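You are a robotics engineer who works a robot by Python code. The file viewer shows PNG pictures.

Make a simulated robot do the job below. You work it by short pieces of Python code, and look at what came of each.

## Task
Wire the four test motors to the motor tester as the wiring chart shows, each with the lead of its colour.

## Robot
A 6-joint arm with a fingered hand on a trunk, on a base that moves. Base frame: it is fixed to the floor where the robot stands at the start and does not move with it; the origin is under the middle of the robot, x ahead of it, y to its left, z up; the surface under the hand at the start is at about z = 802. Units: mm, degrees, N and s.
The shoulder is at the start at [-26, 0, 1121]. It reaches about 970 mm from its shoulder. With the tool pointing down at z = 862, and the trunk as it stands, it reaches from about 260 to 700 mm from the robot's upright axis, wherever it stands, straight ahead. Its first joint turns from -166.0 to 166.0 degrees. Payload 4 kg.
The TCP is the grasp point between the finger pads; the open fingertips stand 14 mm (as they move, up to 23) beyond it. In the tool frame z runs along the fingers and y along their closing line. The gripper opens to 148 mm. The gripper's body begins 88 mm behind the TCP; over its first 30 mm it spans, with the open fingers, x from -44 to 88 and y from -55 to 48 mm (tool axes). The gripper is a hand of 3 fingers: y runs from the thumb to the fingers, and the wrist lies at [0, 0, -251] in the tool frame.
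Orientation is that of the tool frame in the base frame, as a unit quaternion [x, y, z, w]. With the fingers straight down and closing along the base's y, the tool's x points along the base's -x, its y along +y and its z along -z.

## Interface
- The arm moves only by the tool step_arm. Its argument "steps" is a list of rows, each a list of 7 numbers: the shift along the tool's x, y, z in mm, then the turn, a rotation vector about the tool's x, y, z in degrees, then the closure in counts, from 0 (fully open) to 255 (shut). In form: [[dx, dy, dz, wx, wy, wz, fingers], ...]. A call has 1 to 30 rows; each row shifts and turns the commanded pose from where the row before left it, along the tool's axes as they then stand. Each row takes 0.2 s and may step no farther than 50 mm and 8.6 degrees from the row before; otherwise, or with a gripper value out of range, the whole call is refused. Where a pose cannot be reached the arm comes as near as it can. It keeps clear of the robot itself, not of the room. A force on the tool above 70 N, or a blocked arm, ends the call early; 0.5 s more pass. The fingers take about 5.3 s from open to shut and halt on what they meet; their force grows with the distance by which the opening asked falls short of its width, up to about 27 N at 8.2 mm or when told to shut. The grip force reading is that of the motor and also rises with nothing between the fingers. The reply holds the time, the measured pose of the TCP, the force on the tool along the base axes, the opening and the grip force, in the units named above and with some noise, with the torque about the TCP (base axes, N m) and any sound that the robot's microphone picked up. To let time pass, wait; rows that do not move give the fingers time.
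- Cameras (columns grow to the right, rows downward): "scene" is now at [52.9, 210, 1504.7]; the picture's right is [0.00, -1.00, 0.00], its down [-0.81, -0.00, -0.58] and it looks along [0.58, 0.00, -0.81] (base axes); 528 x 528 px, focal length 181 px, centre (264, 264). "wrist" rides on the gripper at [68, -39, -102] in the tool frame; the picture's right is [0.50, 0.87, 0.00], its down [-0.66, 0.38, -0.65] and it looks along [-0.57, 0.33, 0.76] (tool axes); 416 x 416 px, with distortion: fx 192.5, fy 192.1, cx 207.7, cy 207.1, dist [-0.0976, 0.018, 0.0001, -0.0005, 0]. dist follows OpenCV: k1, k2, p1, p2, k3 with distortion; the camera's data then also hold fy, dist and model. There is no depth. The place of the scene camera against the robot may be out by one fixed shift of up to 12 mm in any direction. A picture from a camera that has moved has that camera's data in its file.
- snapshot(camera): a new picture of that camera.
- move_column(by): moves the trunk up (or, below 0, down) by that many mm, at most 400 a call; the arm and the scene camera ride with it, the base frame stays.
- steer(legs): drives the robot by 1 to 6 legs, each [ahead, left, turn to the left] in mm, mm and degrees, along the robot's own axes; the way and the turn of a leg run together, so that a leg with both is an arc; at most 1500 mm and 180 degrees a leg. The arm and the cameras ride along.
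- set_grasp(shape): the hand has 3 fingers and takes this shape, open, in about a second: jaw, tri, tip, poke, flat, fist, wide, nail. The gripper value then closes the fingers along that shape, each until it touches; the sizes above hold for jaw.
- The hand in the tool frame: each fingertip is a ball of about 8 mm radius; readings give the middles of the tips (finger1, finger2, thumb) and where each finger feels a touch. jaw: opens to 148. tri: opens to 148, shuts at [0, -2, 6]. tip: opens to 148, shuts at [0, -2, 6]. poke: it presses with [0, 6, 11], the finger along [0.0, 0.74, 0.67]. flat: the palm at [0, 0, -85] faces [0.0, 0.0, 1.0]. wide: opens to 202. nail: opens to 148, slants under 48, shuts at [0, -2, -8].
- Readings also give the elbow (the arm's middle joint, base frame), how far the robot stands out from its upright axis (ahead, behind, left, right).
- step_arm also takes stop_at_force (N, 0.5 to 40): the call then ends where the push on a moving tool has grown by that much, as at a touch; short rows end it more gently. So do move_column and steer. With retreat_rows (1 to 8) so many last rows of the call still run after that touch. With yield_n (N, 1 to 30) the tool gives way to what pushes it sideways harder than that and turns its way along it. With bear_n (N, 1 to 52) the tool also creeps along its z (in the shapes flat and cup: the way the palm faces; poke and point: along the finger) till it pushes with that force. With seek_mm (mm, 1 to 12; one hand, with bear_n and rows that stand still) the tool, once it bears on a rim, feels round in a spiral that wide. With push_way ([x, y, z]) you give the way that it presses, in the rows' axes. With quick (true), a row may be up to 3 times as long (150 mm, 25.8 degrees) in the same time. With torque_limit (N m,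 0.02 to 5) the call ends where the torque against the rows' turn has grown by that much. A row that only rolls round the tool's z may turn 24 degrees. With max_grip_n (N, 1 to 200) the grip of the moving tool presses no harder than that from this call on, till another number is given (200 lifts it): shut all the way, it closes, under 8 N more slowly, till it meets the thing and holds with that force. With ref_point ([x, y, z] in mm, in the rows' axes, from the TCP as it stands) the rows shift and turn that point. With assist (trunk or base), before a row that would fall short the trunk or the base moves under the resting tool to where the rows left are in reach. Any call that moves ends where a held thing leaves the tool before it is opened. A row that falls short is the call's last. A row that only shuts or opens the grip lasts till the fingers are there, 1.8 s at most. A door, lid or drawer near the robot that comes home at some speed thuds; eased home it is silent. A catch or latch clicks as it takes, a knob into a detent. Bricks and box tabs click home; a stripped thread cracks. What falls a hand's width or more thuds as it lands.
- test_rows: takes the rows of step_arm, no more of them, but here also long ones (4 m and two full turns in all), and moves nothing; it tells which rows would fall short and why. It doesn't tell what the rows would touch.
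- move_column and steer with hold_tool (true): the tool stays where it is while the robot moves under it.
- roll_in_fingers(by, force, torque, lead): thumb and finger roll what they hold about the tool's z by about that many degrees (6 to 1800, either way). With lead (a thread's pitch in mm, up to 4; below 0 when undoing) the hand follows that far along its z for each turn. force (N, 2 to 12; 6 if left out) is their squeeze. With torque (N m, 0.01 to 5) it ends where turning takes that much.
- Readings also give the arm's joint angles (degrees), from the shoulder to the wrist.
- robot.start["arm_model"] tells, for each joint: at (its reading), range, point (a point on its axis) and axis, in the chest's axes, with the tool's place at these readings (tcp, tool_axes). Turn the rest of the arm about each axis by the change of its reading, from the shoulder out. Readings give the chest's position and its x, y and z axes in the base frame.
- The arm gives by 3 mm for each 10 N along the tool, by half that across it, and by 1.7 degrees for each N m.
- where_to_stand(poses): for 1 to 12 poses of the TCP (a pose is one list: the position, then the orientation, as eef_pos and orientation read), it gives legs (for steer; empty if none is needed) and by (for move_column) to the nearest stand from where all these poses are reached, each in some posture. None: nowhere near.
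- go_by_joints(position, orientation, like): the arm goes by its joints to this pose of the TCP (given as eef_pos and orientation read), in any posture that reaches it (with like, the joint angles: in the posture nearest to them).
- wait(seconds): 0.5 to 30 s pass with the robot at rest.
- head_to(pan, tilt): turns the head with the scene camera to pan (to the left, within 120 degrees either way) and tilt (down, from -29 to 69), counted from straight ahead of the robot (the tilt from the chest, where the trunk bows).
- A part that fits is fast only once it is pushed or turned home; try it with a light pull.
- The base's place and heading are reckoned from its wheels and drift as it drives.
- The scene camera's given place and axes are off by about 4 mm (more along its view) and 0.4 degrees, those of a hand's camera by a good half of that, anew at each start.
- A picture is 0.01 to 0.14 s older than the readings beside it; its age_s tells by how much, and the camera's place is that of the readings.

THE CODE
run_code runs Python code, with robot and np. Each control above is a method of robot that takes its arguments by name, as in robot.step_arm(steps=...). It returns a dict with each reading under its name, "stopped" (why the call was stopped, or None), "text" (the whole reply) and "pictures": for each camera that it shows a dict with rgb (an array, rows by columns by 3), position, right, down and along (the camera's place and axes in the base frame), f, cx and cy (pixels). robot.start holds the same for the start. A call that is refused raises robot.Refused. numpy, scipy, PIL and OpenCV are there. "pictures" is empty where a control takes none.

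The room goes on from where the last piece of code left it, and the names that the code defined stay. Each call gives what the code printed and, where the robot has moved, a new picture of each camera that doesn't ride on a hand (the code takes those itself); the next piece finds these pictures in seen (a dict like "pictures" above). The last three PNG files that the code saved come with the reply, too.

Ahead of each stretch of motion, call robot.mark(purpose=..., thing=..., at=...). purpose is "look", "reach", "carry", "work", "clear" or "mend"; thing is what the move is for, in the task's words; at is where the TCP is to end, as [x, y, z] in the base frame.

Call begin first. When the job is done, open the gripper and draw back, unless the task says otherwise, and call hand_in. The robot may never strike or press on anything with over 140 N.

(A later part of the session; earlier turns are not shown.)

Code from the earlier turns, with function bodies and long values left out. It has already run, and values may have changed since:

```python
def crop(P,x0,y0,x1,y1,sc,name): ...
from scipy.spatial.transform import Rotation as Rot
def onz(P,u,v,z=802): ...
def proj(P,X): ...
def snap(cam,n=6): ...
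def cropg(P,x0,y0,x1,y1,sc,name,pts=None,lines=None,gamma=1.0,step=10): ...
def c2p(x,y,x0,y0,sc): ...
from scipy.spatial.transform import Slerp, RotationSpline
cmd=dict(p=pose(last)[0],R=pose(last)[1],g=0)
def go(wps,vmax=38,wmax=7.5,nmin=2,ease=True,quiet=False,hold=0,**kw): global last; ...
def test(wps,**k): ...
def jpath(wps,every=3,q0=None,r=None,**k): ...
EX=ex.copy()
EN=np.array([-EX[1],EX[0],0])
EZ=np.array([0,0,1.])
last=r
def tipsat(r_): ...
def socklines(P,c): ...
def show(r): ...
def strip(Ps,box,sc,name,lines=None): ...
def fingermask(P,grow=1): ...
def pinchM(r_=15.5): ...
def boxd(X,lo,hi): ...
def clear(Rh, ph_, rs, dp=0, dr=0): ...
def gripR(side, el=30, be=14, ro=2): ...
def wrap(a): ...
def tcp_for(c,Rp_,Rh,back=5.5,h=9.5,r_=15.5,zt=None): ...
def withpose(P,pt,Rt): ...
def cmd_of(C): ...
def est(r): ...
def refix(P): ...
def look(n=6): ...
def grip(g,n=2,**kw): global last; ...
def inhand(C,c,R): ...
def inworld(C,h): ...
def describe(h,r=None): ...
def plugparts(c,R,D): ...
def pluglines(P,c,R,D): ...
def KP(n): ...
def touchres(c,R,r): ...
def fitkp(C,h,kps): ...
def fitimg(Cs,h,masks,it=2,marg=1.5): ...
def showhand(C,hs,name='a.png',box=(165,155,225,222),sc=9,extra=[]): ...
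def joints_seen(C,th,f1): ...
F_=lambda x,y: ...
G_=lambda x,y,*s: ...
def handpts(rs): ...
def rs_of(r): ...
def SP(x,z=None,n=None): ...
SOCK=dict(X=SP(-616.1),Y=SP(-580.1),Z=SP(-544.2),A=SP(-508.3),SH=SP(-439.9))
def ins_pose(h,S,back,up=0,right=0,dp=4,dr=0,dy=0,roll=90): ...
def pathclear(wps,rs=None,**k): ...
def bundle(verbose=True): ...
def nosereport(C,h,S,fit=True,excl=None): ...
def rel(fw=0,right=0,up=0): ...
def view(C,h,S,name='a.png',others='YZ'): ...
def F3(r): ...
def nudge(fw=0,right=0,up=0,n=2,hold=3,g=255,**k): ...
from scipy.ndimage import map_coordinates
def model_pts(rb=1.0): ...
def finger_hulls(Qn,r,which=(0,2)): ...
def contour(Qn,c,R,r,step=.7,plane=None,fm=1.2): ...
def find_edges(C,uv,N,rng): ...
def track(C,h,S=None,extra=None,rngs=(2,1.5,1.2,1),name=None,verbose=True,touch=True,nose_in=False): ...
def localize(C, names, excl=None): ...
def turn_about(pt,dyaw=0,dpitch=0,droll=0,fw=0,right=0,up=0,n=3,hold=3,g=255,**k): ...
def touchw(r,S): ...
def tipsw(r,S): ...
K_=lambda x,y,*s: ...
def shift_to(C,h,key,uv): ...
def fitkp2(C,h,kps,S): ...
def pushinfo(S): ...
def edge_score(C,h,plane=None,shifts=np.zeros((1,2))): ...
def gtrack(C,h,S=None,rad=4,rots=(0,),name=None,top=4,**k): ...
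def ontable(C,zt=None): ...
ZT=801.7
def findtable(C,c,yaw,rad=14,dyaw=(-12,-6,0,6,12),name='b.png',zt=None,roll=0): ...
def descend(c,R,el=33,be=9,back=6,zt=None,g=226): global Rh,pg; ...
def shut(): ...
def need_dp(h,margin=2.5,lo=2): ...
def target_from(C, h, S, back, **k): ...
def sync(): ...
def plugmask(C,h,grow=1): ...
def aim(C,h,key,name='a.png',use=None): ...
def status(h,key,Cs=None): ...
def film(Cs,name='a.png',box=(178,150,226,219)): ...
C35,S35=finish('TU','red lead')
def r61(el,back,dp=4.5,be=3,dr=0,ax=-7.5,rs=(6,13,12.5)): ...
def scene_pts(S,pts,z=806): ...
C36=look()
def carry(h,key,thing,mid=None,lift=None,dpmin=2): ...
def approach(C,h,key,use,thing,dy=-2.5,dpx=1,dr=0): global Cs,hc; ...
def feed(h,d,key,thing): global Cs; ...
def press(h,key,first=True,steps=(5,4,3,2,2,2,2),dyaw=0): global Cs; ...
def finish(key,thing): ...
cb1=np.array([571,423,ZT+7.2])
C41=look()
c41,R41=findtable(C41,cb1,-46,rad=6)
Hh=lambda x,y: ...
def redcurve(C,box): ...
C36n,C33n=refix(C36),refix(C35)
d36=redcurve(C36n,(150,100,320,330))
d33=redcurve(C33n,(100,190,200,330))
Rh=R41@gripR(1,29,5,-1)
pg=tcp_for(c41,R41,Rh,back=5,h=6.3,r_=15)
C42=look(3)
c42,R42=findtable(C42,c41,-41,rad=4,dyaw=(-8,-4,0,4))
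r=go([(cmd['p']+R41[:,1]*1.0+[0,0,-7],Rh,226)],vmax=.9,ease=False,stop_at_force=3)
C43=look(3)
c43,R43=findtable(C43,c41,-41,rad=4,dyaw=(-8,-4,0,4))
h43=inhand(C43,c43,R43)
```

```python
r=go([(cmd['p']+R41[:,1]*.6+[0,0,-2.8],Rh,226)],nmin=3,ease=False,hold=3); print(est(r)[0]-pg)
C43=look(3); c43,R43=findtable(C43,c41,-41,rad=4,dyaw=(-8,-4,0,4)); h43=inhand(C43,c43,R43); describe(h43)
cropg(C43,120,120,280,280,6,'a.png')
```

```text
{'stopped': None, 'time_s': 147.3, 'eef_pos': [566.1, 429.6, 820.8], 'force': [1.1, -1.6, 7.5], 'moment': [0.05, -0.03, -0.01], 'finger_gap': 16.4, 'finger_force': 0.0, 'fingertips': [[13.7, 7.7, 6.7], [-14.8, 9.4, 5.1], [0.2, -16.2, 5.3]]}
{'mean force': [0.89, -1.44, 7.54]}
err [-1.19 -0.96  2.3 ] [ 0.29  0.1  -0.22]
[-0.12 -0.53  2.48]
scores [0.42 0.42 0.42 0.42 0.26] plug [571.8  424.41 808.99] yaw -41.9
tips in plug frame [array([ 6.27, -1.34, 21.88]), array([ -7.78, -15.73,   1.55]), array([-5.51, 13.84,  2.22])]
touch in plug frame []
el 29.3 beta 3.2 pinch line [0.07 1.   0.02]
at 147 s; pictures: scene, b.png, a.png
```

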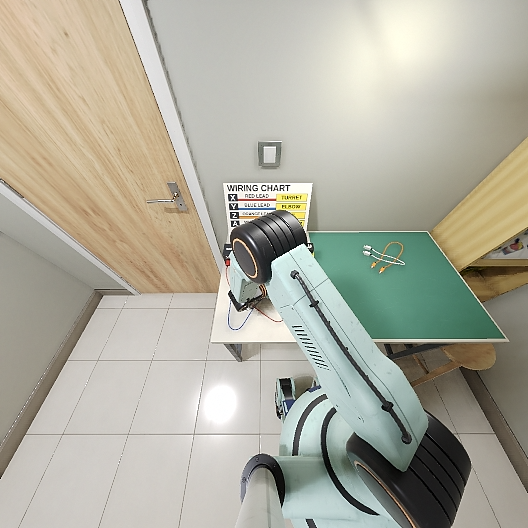

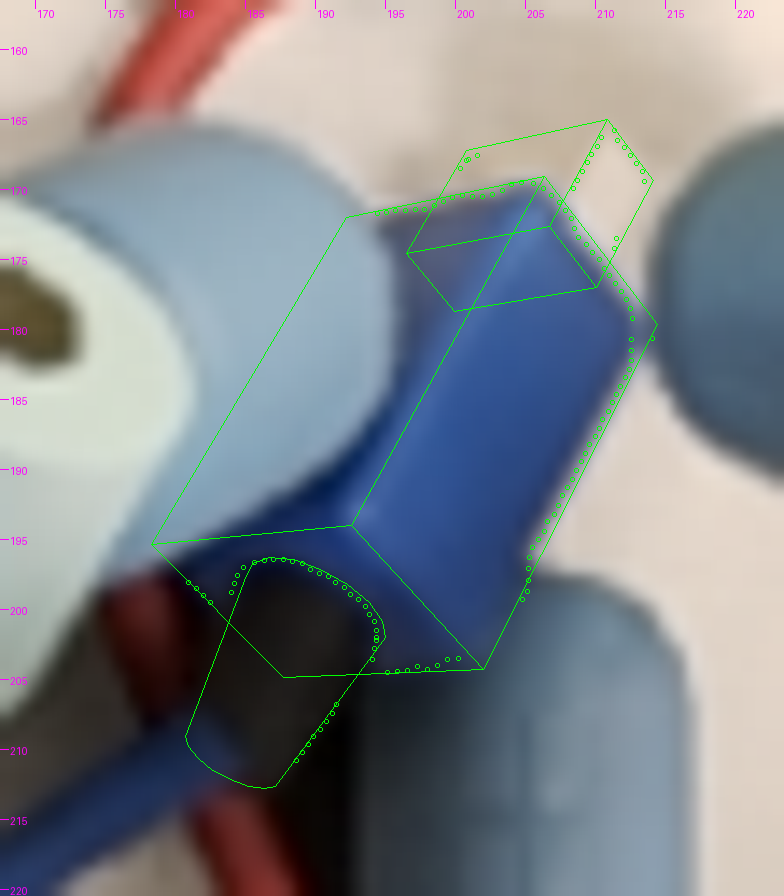

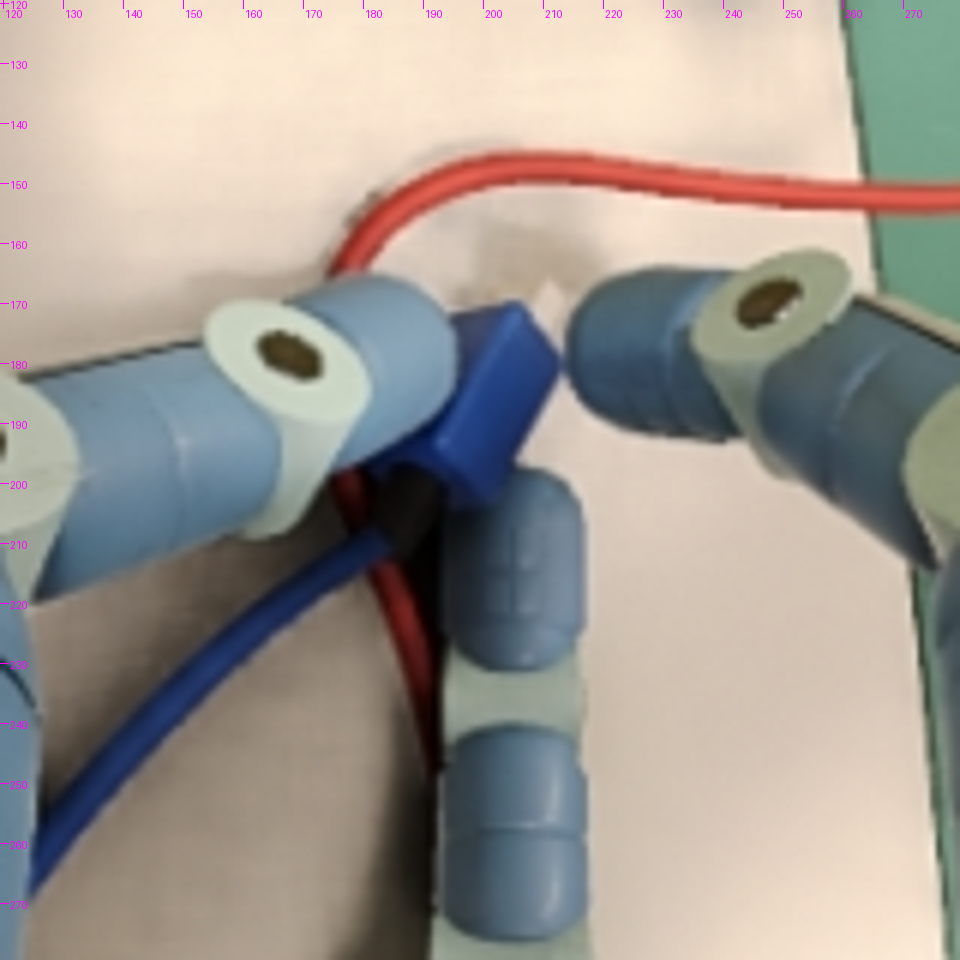

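```python
r=grip(255,3,max_grip_n=10)
robot.mark(purpose='carry',thing='blue lead to ELBOW motor',at=ins_pose(h43,SOCK['EL'],3)[0].tolist())
r=go([(cmd['p']+[0,0,14],Rh,255),(cmd['p']+[0,0,40]-R41[:,0]*3,Rh,255)],vmax=8,hold=1); sync()
C44=look(); h44=gtrack(C44,h43,rad=4,rots=(-4,0,4),name='b.png'); describe(h44); print(need_dp(h44))
cropg(C44,0,0,416,416,2.5,'a.png',step=20)
```

```text
{'stopped': None, 'time_s': 149.3, 'eef_pos': [567.2, 429.4, 818.8], 'force': [0.1, 0.4, 3.7], 'moment': [-0.03, -0.03, 0.0], 'finger_gap': 5.8, 'finger_force': 10.2, 'fingertips': [[3.7, 1.9, 6.0], [-10.4, 8.4, 5.1], [0.1, -12.0, 5.9]]}
{'mean force': [1.63, 1.19, 5.91], 'touch': [[0.5, 2.0, 9.9], [-8.8, 2.1, 5.7], [-1.9, -6.9, 5.4]]}
{'stopped': None, 'time_s': 150.9, 'eef_pos': [565.6, 431.6, 859.0], 'force': [-0.8, -0.1, 0.2], 'moment': [0.0, 0.03, 0.01], 'finger_gap': 6.3, 'finger_force': 9.5, 'fingertips': [[3.9, 1.6, 5.0], [-10.4, 8.4, 5.1], [0.1, -12.0, 5.9]]}
{'touch': [[-1.5, -0.6, 8.3], [-7.3, 3.2, 6.0], [-2.5, -7.0, 5.5]]}
err [ 0.59 -0.91  0.5 ] [0.28 0.05 0.06]
scores [0.52 0.52 0.52 0.52] edges 92 med 0.21 sd [0.4  0.23 0.68 1.69 0.97 0.44]
tips in plug frame [array([-1.41,  0.15, 13.18]), array([ -6.25, -11.98,   4.23]), array([-4.97, 10.93,  4.75])]
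touch in plug frame [array([-1.32, -0.11,  6.49]), array([-5.13, -5.97,  4.36]), array([-5.47,  5.31,  4.7 ])]
el 28.8 beta 0.2 pinch line [0.05 1.   0.08]
5.0
at 151 s; pictures: scene, b.png, a.png
```

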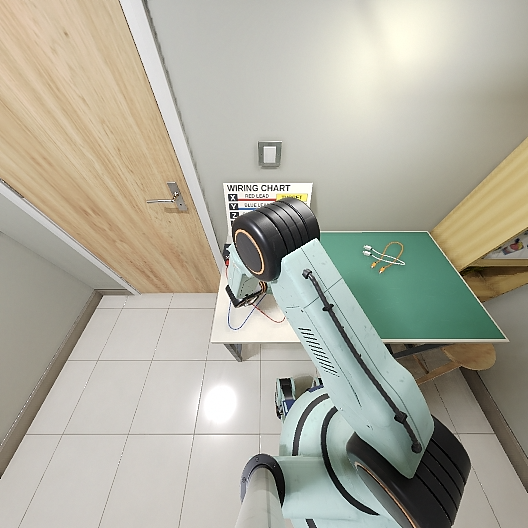

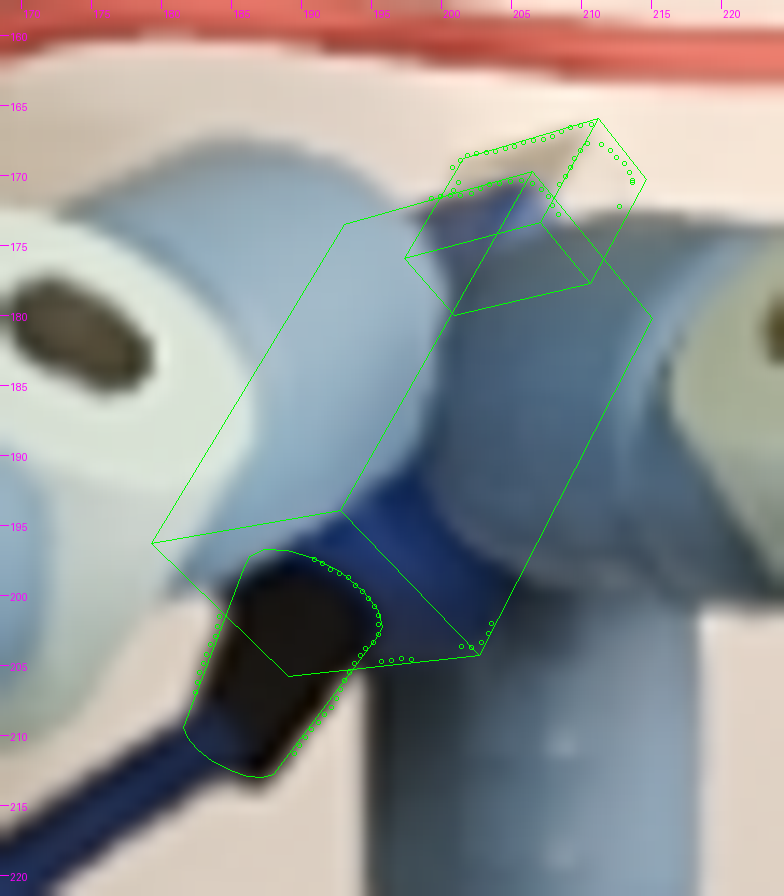

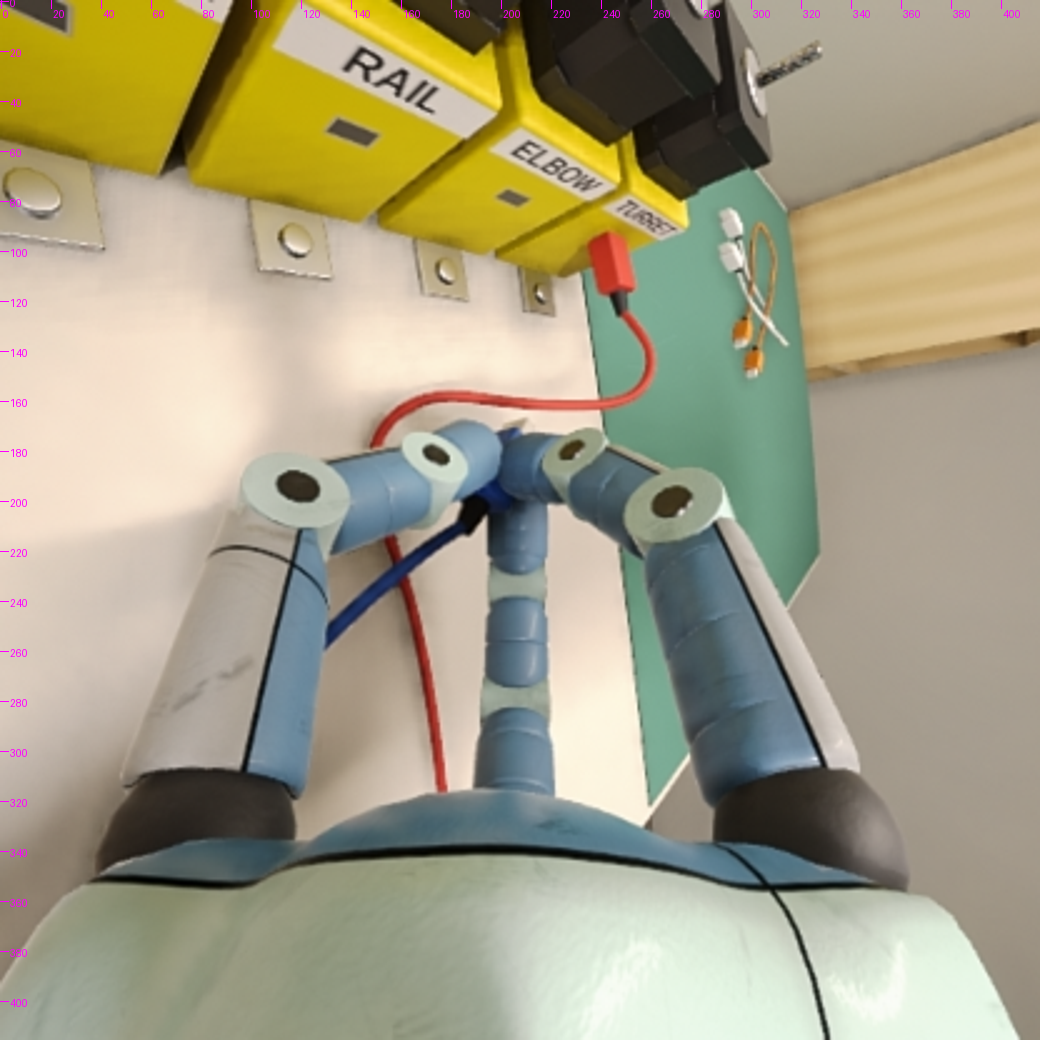

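```python
import inspect
S=snap('scene',8); crop(S,205,235,335,345,8,'c.png'); crop(S,0,0,528,528,2,'s.png'); C=look(6); crop(C,0,0,416,416,2.5,'w.png')
```

```text
at 151 s; pictures: c.png, s.png, w.png
```

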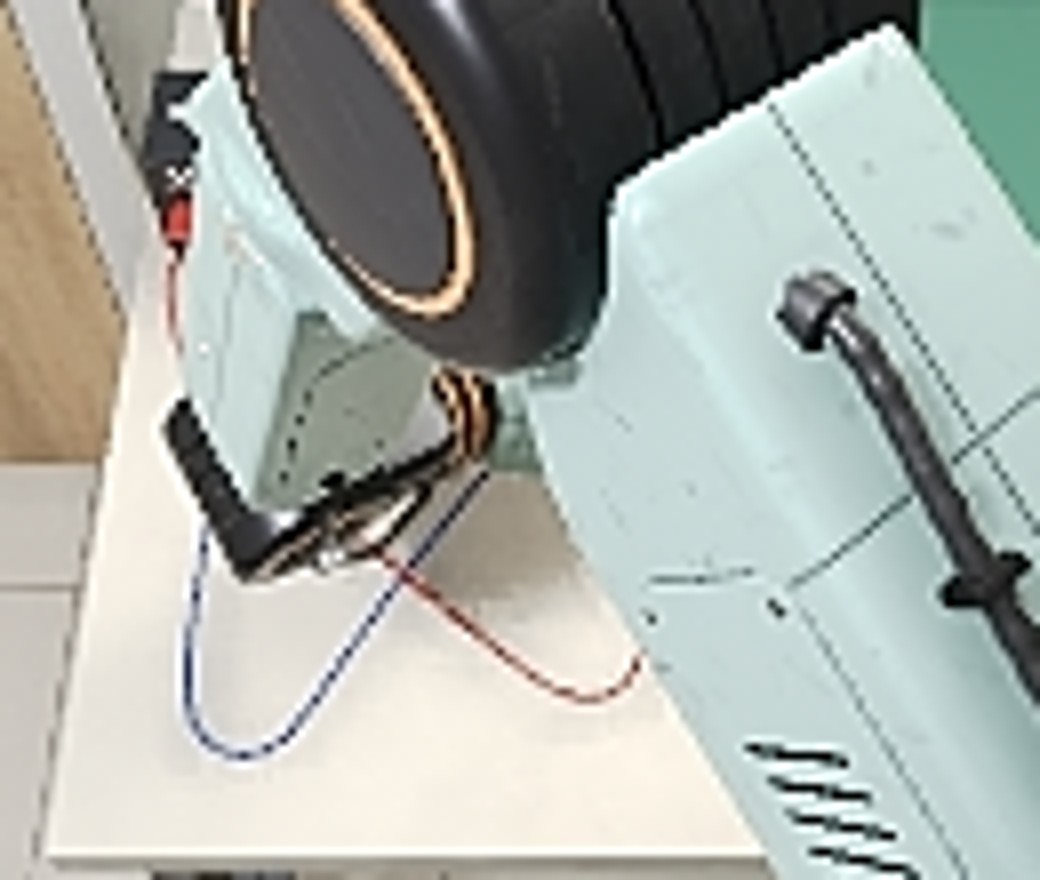

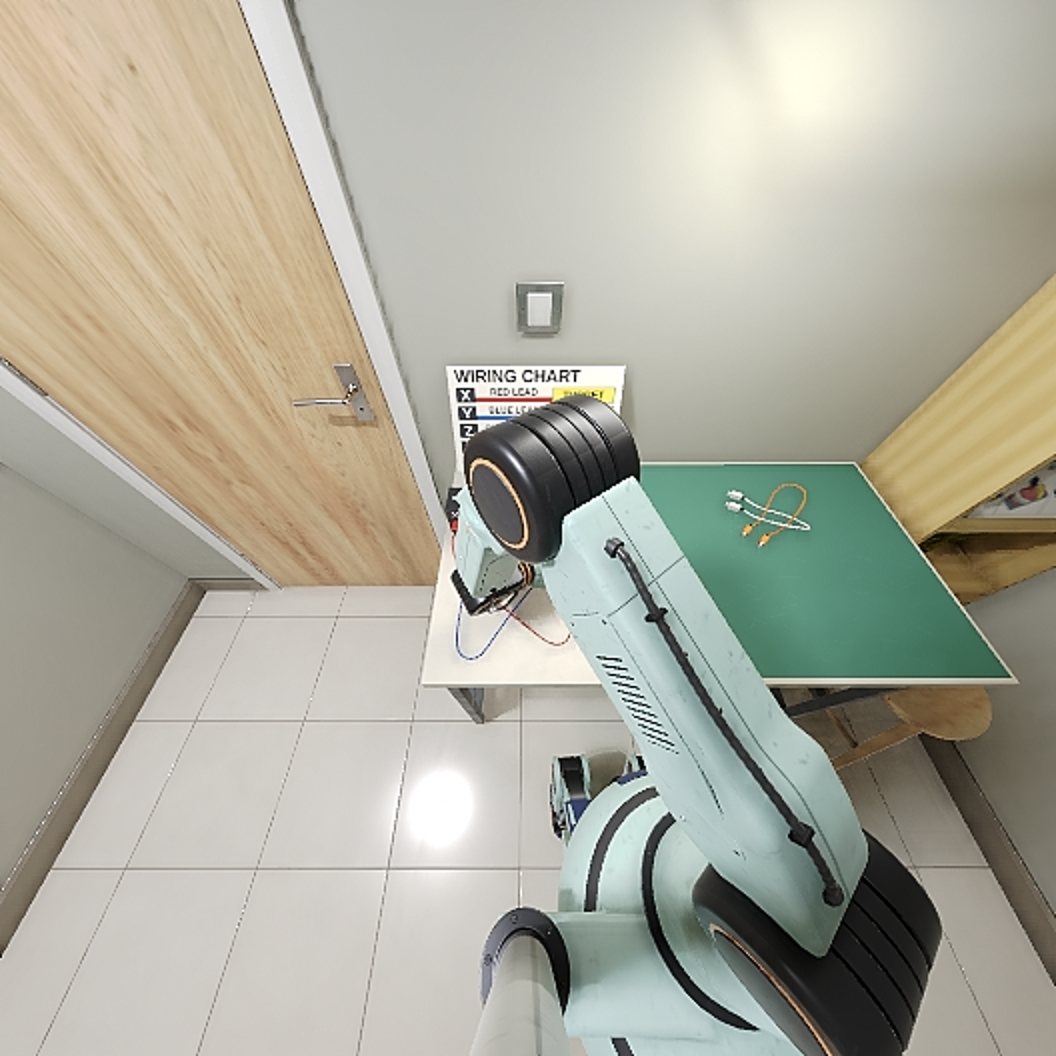

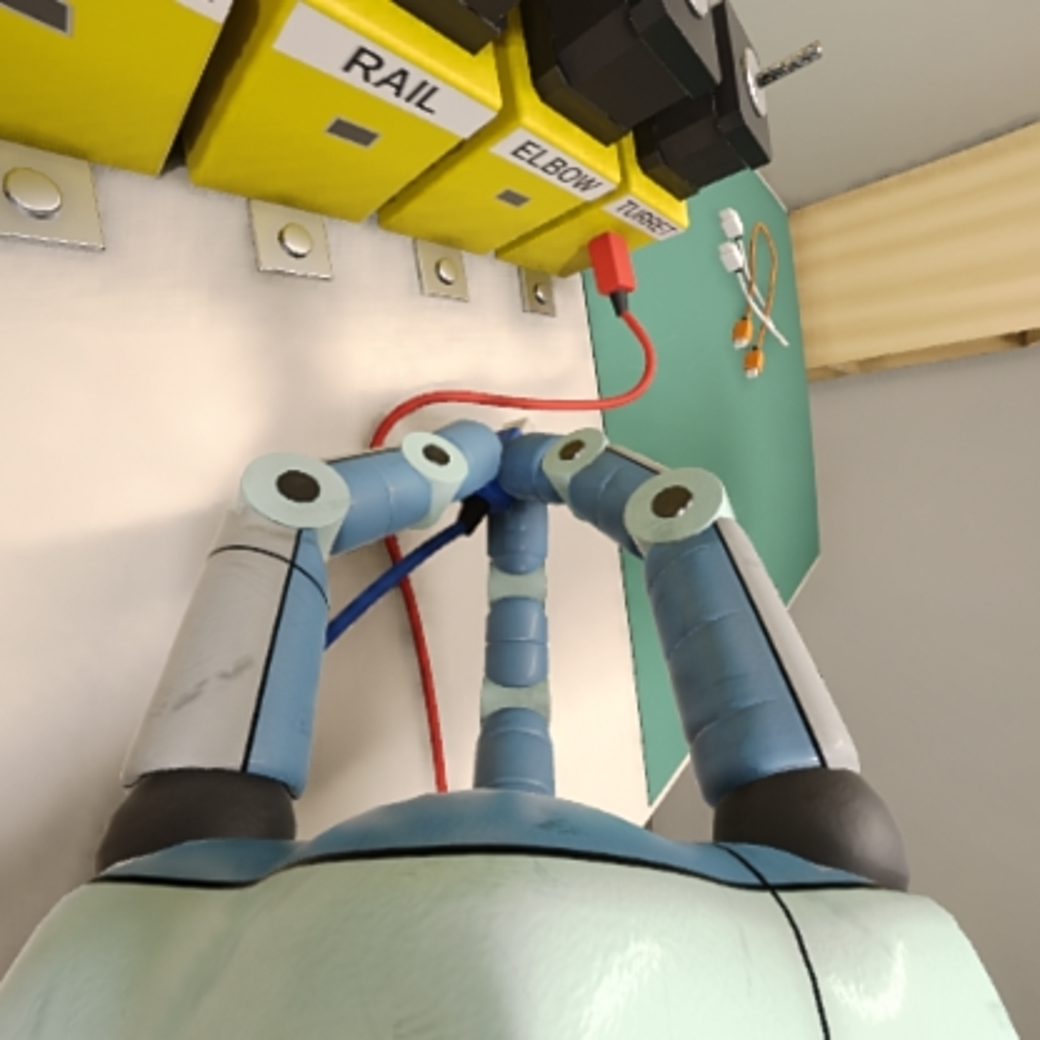

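```python
h=gtrack(C,h44,rad=2,name='b.png'); describe(h)
print(cmd['p'],est(last)[0])
pa,Ra=ins_pose(h,SOCK['EL'],20,14,dp=6,dy=-4,dr=-3)
p0=cmd['p']; print(pa, np.degrees(Rot.from_matrix(Ra@cmd['R'].T).magnitude()))
sl=Slerp([0,1],Rot.from_matrix([cmd['R'],Ra]))
wps=[(p0*.6+pa*.4-EN*6+[0,0,26],sl(.45).as_matrix(),255),(p0*.2+pa*.8-EN*6+[0,0,24],sl(.85).as_matrix(),255),(pa,Ra,255)]
pathclear(wps,wmax=6,vmax=25); jpath(wps,wmax=6,vmax=25); test(wps,wmax=6,vmax=25)
```

```text
scores [0.52] edges 92 med 0.20 sd [0.4  0.22 0.67 1.46 0.88 0.44]
tips in plug frame [array([-1.4 ,  0.13, 13.14]), array([ -6.2 , -12.02,   4.19]), array([-4.94, 10.89,  4.66])]
touch in plug frame [array([-1.29, -0.14,  6.44]), array([-5.08, -6.01,  4.32]), array([-5.44,  5.27,  4.62])]
el 28.5 beta 0.2 pinch line [0.05 1.   0.08]
[564.82 431.28 859.21] [564.82 431.28 859.21]
[618.2  386.02 859.61] 96.6534993018578
table [40. 41. 45. 49. 53. 56. 58. 58. 57. 56. 55. 54. 53. 50. 47. 38. 25. 19.]
boxes [72. 75. 74. 73. 71. 69. 68. 67. 65. 63. 62. 60. 57. 53. 49. 41. 35. 32.]
0 [565. 431. 859.] [-39.  48. 113.  96. -66.  47.] 0.0
3 [569. 425. 872.] [-36.  41. 123.  82. -58.  63.] 0.0
6 [576. 417. 883.] [-29.  35. 134.  54. -55.  91.] 0.0
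9 [584. 409. 885.] [-19.  36. 141.  22. -63. 118.] 0.0
12 [593. 400. 885.] [ -6.  42. 142.  -4. -78. 134.] 0.0
15 [609. 390. 876.] [  5.  53. 135. -26. -92. 144.] 0.0
17 [618. 386. 860.] [  8.  59. 129. -33. -97. 148.] 0.0
17 every row is in reach
fingertips at the last pose, as now bent (base frame): [[625.0, 385.0, 858.0], [619.0, 395.0, 846.0], [622.0, 395.0, 868.0]]
at 151 s; pictures: scene, b.png
```

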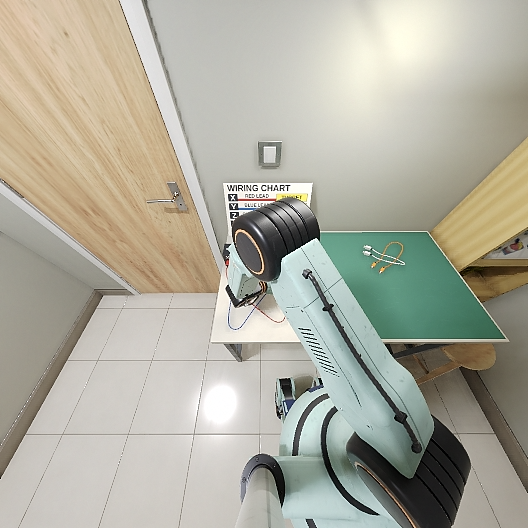

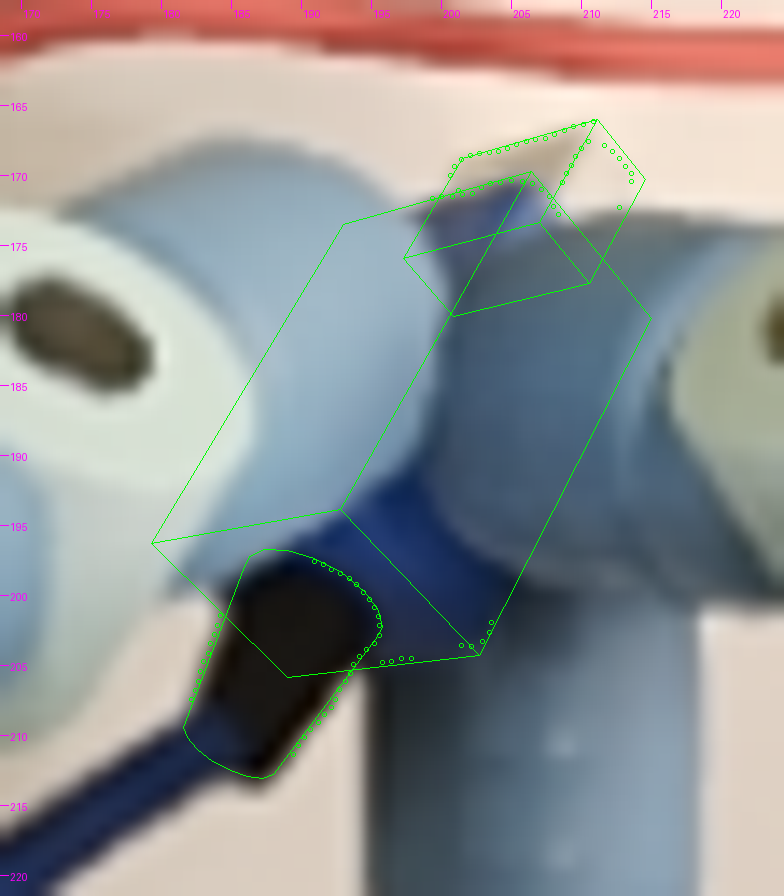

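```python
key='EL'; thing='blue lead to the ELBOW motor'
robot.mark(purpose='carry',thing=thing,at=ins_pose(h,SOCK[key],3,dp=6,dy=-4,dr=-3)[0].tolist())
r=go(wps,wmax=6,vmax=25,hold=1); sync()
C=look(); Sx=snap('scene',4)
h=gtrack(C,h,rad=4,rots=(-4,0,4),name='b.png'); describe(h); print('dp needed',need_dp(h))
cropg(C,0,0,416,416,2.5,'a.png',step=20,lines=socklines(C,SOCK[key])); crop(Sx,205,235,335,345,8,'c.png')
```

```text
{'stopped': None, 'time_s': 154.9, 'eef_pos': [617.4, 386.1, 858.0], 'force': [-1.0, -0.5, 0.9], 'moment': [0.04, 0.0, -0.03], 'finger_gap': 6.3, 'finger_force': 10.0, 'fingertips': [[3.9, 1.6, 5.0], [-10.4, 8.4, 5.1], [0.1, -12.0, 5.9]]}
{'touch': [[-1.4, -0.1, 7.7], [-7.5, 2.6, 6.3], [-1.6, -7.1, 6.3]]}
err [-0.8   0.08 -1.61] [-0.08 -0.11 -0.16]
scores [0.61 0.6  0.6  0.52] edges 100 med 0.19 sd [0.35 0.19 0.58 1.38 0.72 0.44]
tips in plug frame [array([-1.31,  0.33, 12.9 ]), array([ -6.08, -12.11,   4.35]), array([-4.64, 10.79,  3.98])]
touch in plug frame [array([-1.5 , -0.58,  6.78]), array([-4.85, -5.67,  3.72]), array([-4.11,  5.64,  4.44])]
el 27.7 beta 1.8 pinch line [0.05 1.   0.04]
dp needed 4.0
at 155 s; pictures: scene, b.png, a.png, c.png
```

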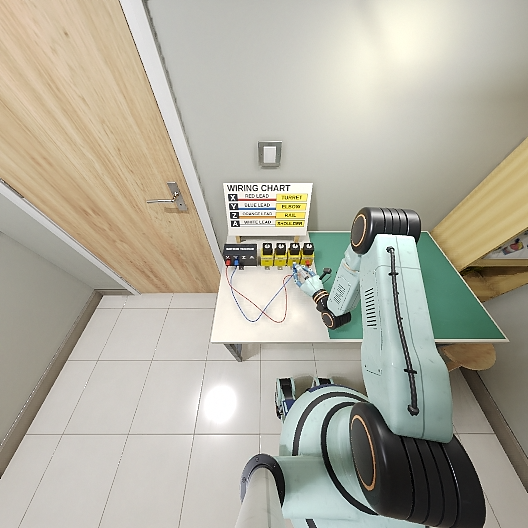

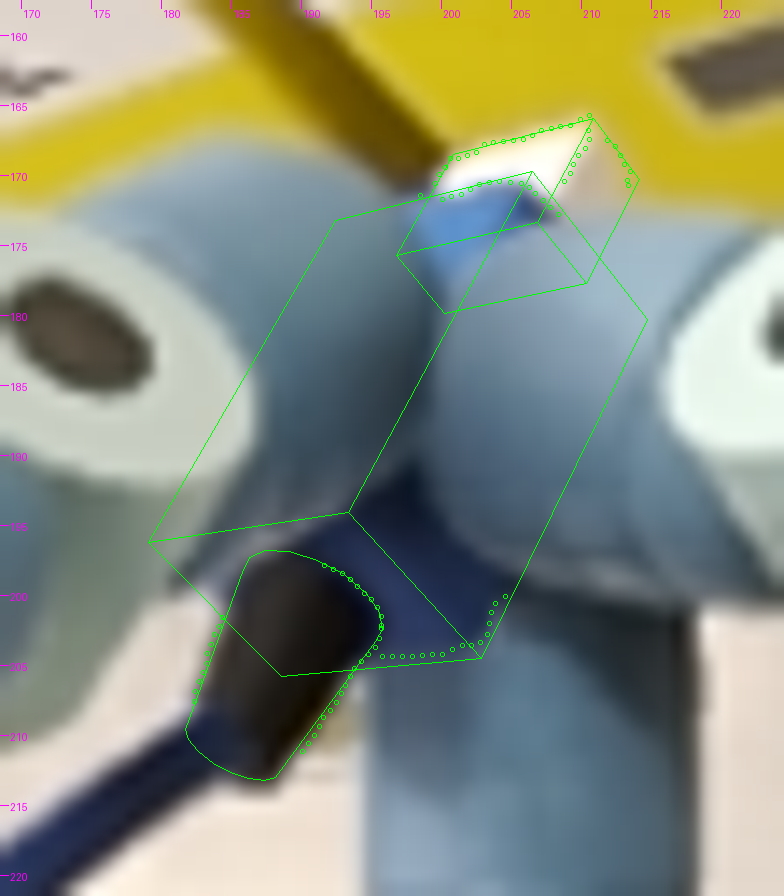

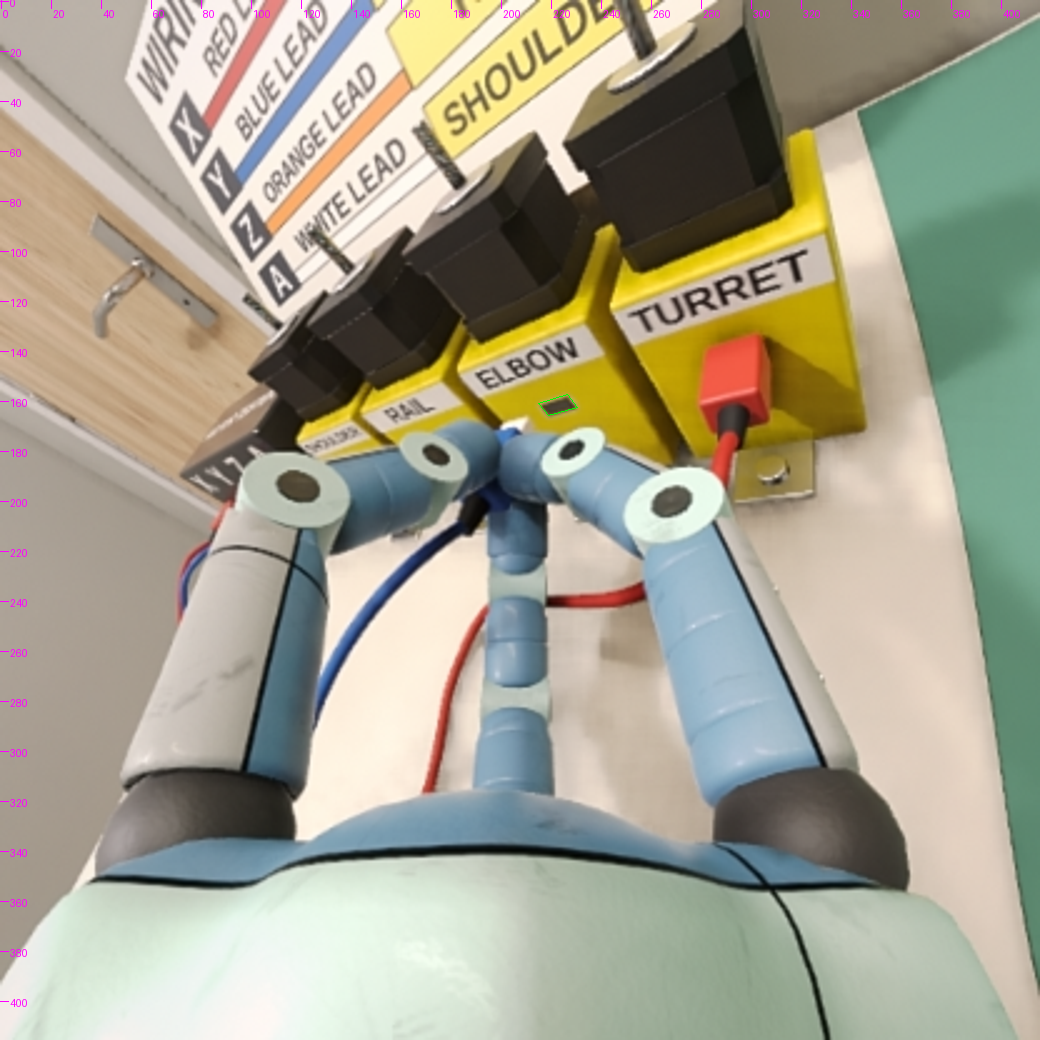

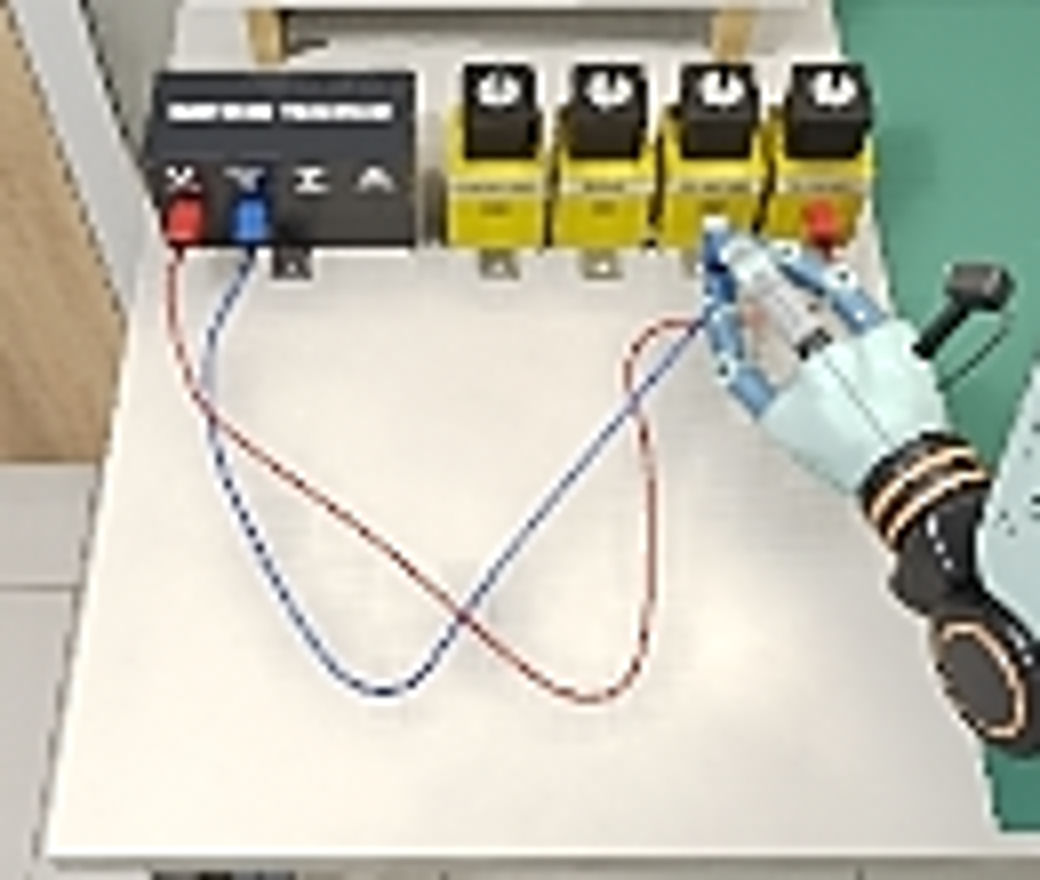

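```python
L,h,d=approach(C,h,key,['EL'],thing,dy=-3.5,dpx=2,dr=-2); describe(h); cropg(L,0,0,416,416,2.5,'b.png',step=20)
```

```text
nose: back 19.66 right -0.53 up 13.22 yaw,pitch,roll [-3.37  5.56 89.11]
None [-4.33 -0.03 -0.7 ] [[0.4, -0.7, 8.7], [-7.9, 2.6, 6.1], [-1.5, -7.0, 5.4]]
scores [0.64] edges 102 med 0.16 sd [0.35 0.19 0.59 1.36 0.67 0.42]
raw nose: back 6.11 right -0.40 up -0.51 yaw,pitch,roll [-3.27  6.26 87.8 ]
nose: back 5.68 right -0.09 up -0.33 yaw,pitch,roll [-3.27  6.26 87.8 ]
tips in plug frame [array([-1.73, -0.58, 12.07]), array([ -6.01, -12.13,   4.35]), array([-4.64, 10.79,  4.17])]
touch in plug frame [array([0.06, 0.71, 7.63]), array([-5.14, -5.84,  3.56]), array([-4.84,  5.61,  5.13])]
el 27.4 beta 1.4 pinch line [0.05 1.   0.05]
at 157 s; pictures: scene, a.png, b.png
```

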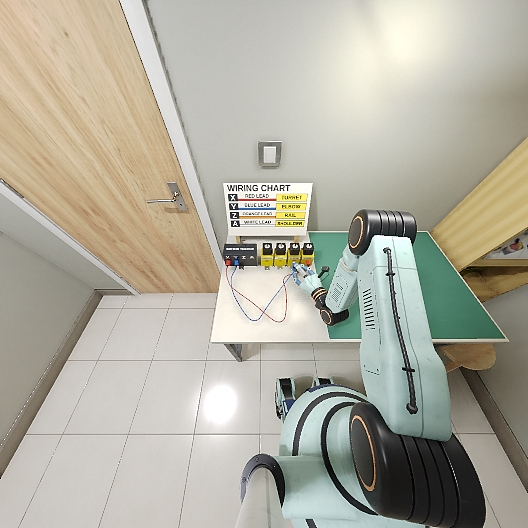

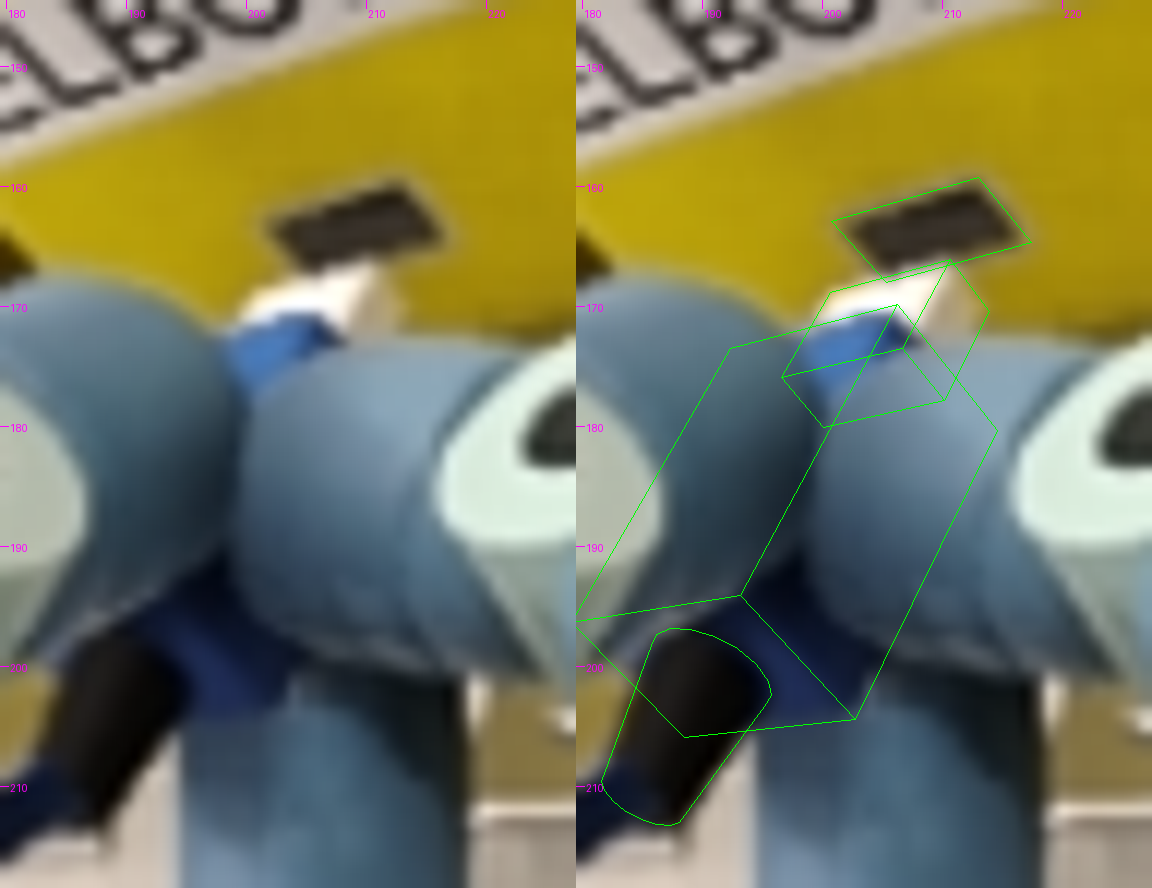

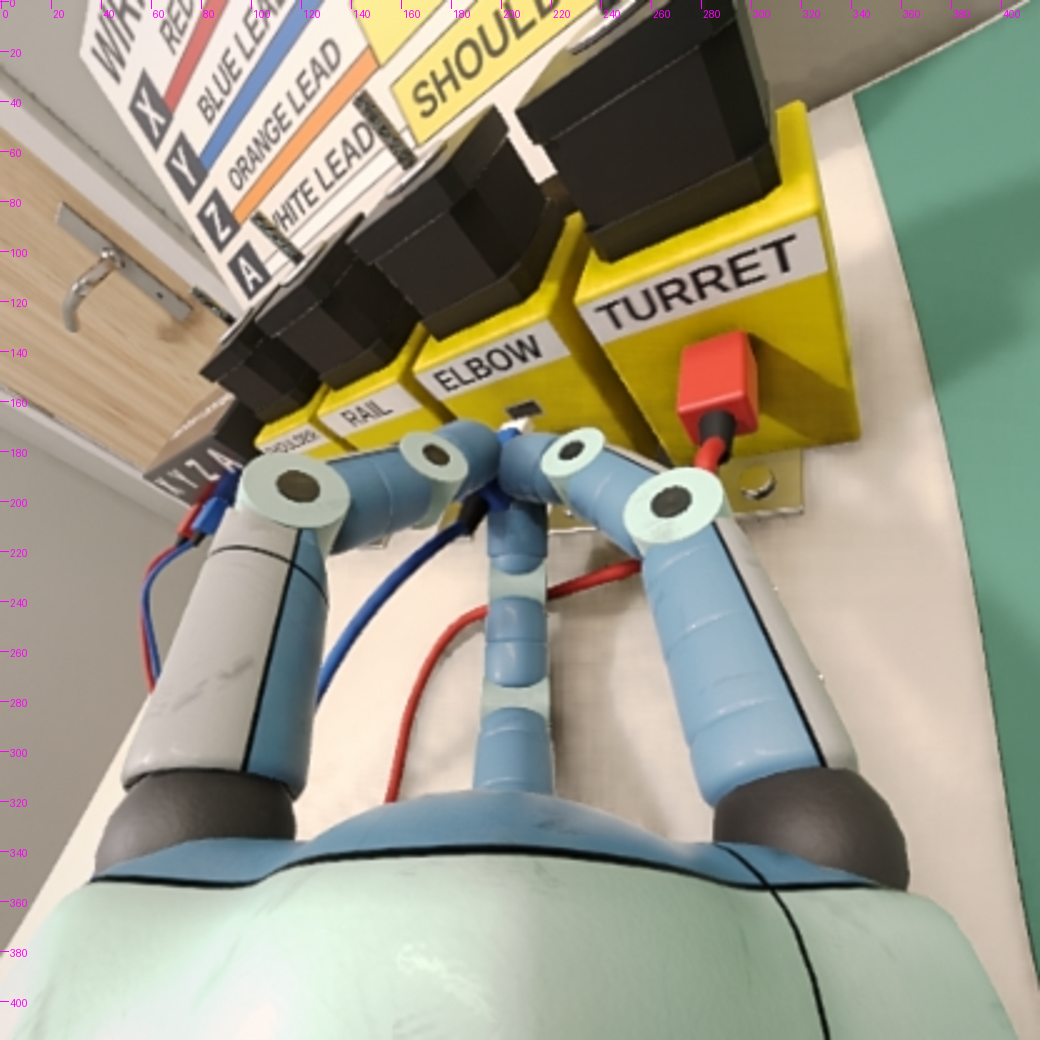

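```python
r=robot.wait(seconds=0.5); print(F3(r),r['moment'],r.get('touch'),r['fingertips'])
H,rad,nm=handpts(rs_of(last)); p,R=est(last); X=(H@R.T+p-SOCK['TU'])@np.c_[EN,EX,EZ]
for n_ in ['f10','f11','f12','f21','f22']: print(n_,X[nm==n_][[0,3,6]].round(0).tolist())
print('tcp',((p-SOCK['TU'])@np.c_[EN,EX,EZ]).round(1), 'M', np.array(r['moment'])@np.c_[EN,EX,EZ])
Sx=snap('scene',8); crop(Sx,275,245,335,305,16,'c.png'); crop(L,220,110,340,260,7,'b.png')
```

```text
[-5.03  0.24 -0.03] [0.01, 0.02, -0.22] [[-1.0, 0.1, 8.2], [-8.4, 2.4, 5.8], [-1.9, -7.4, 5.8]] [[2.6, 1.9, 5.1], [-10.4, 8.4, 5.1], [0.1, -12.0, 5.9]]
f10 [[-27.0, -49.0, 2.0], [-32.0, -38.0, 3.0], [-37.0, -27.0, 4.0]]
f11 [[-37.0, -27.0, 4.0], [-47.0, -14.0, 5.0], [-58.0, -0.0, 6.0]]
f12 [[-58.0, -0.0, 6.0], [-78.0, 10.0, 9.0], [-98.0, 20.0, 12.0]]
f21 [[-55.0, -60.0, -19.0], [-71.0, -57.0, -22.0], [-87.0, -54.0, -26.0]]
f22 [[-87.0, -54.0, -26.0], [-106.0, -44.0, -21.0], [-126.0, -33.0, -15.0]]
tcp [-34.6 -50.4   3.7] M [ 0.01 -0.02 -0.22]
at 157 s; pictures: scene, c.png, b.png
```

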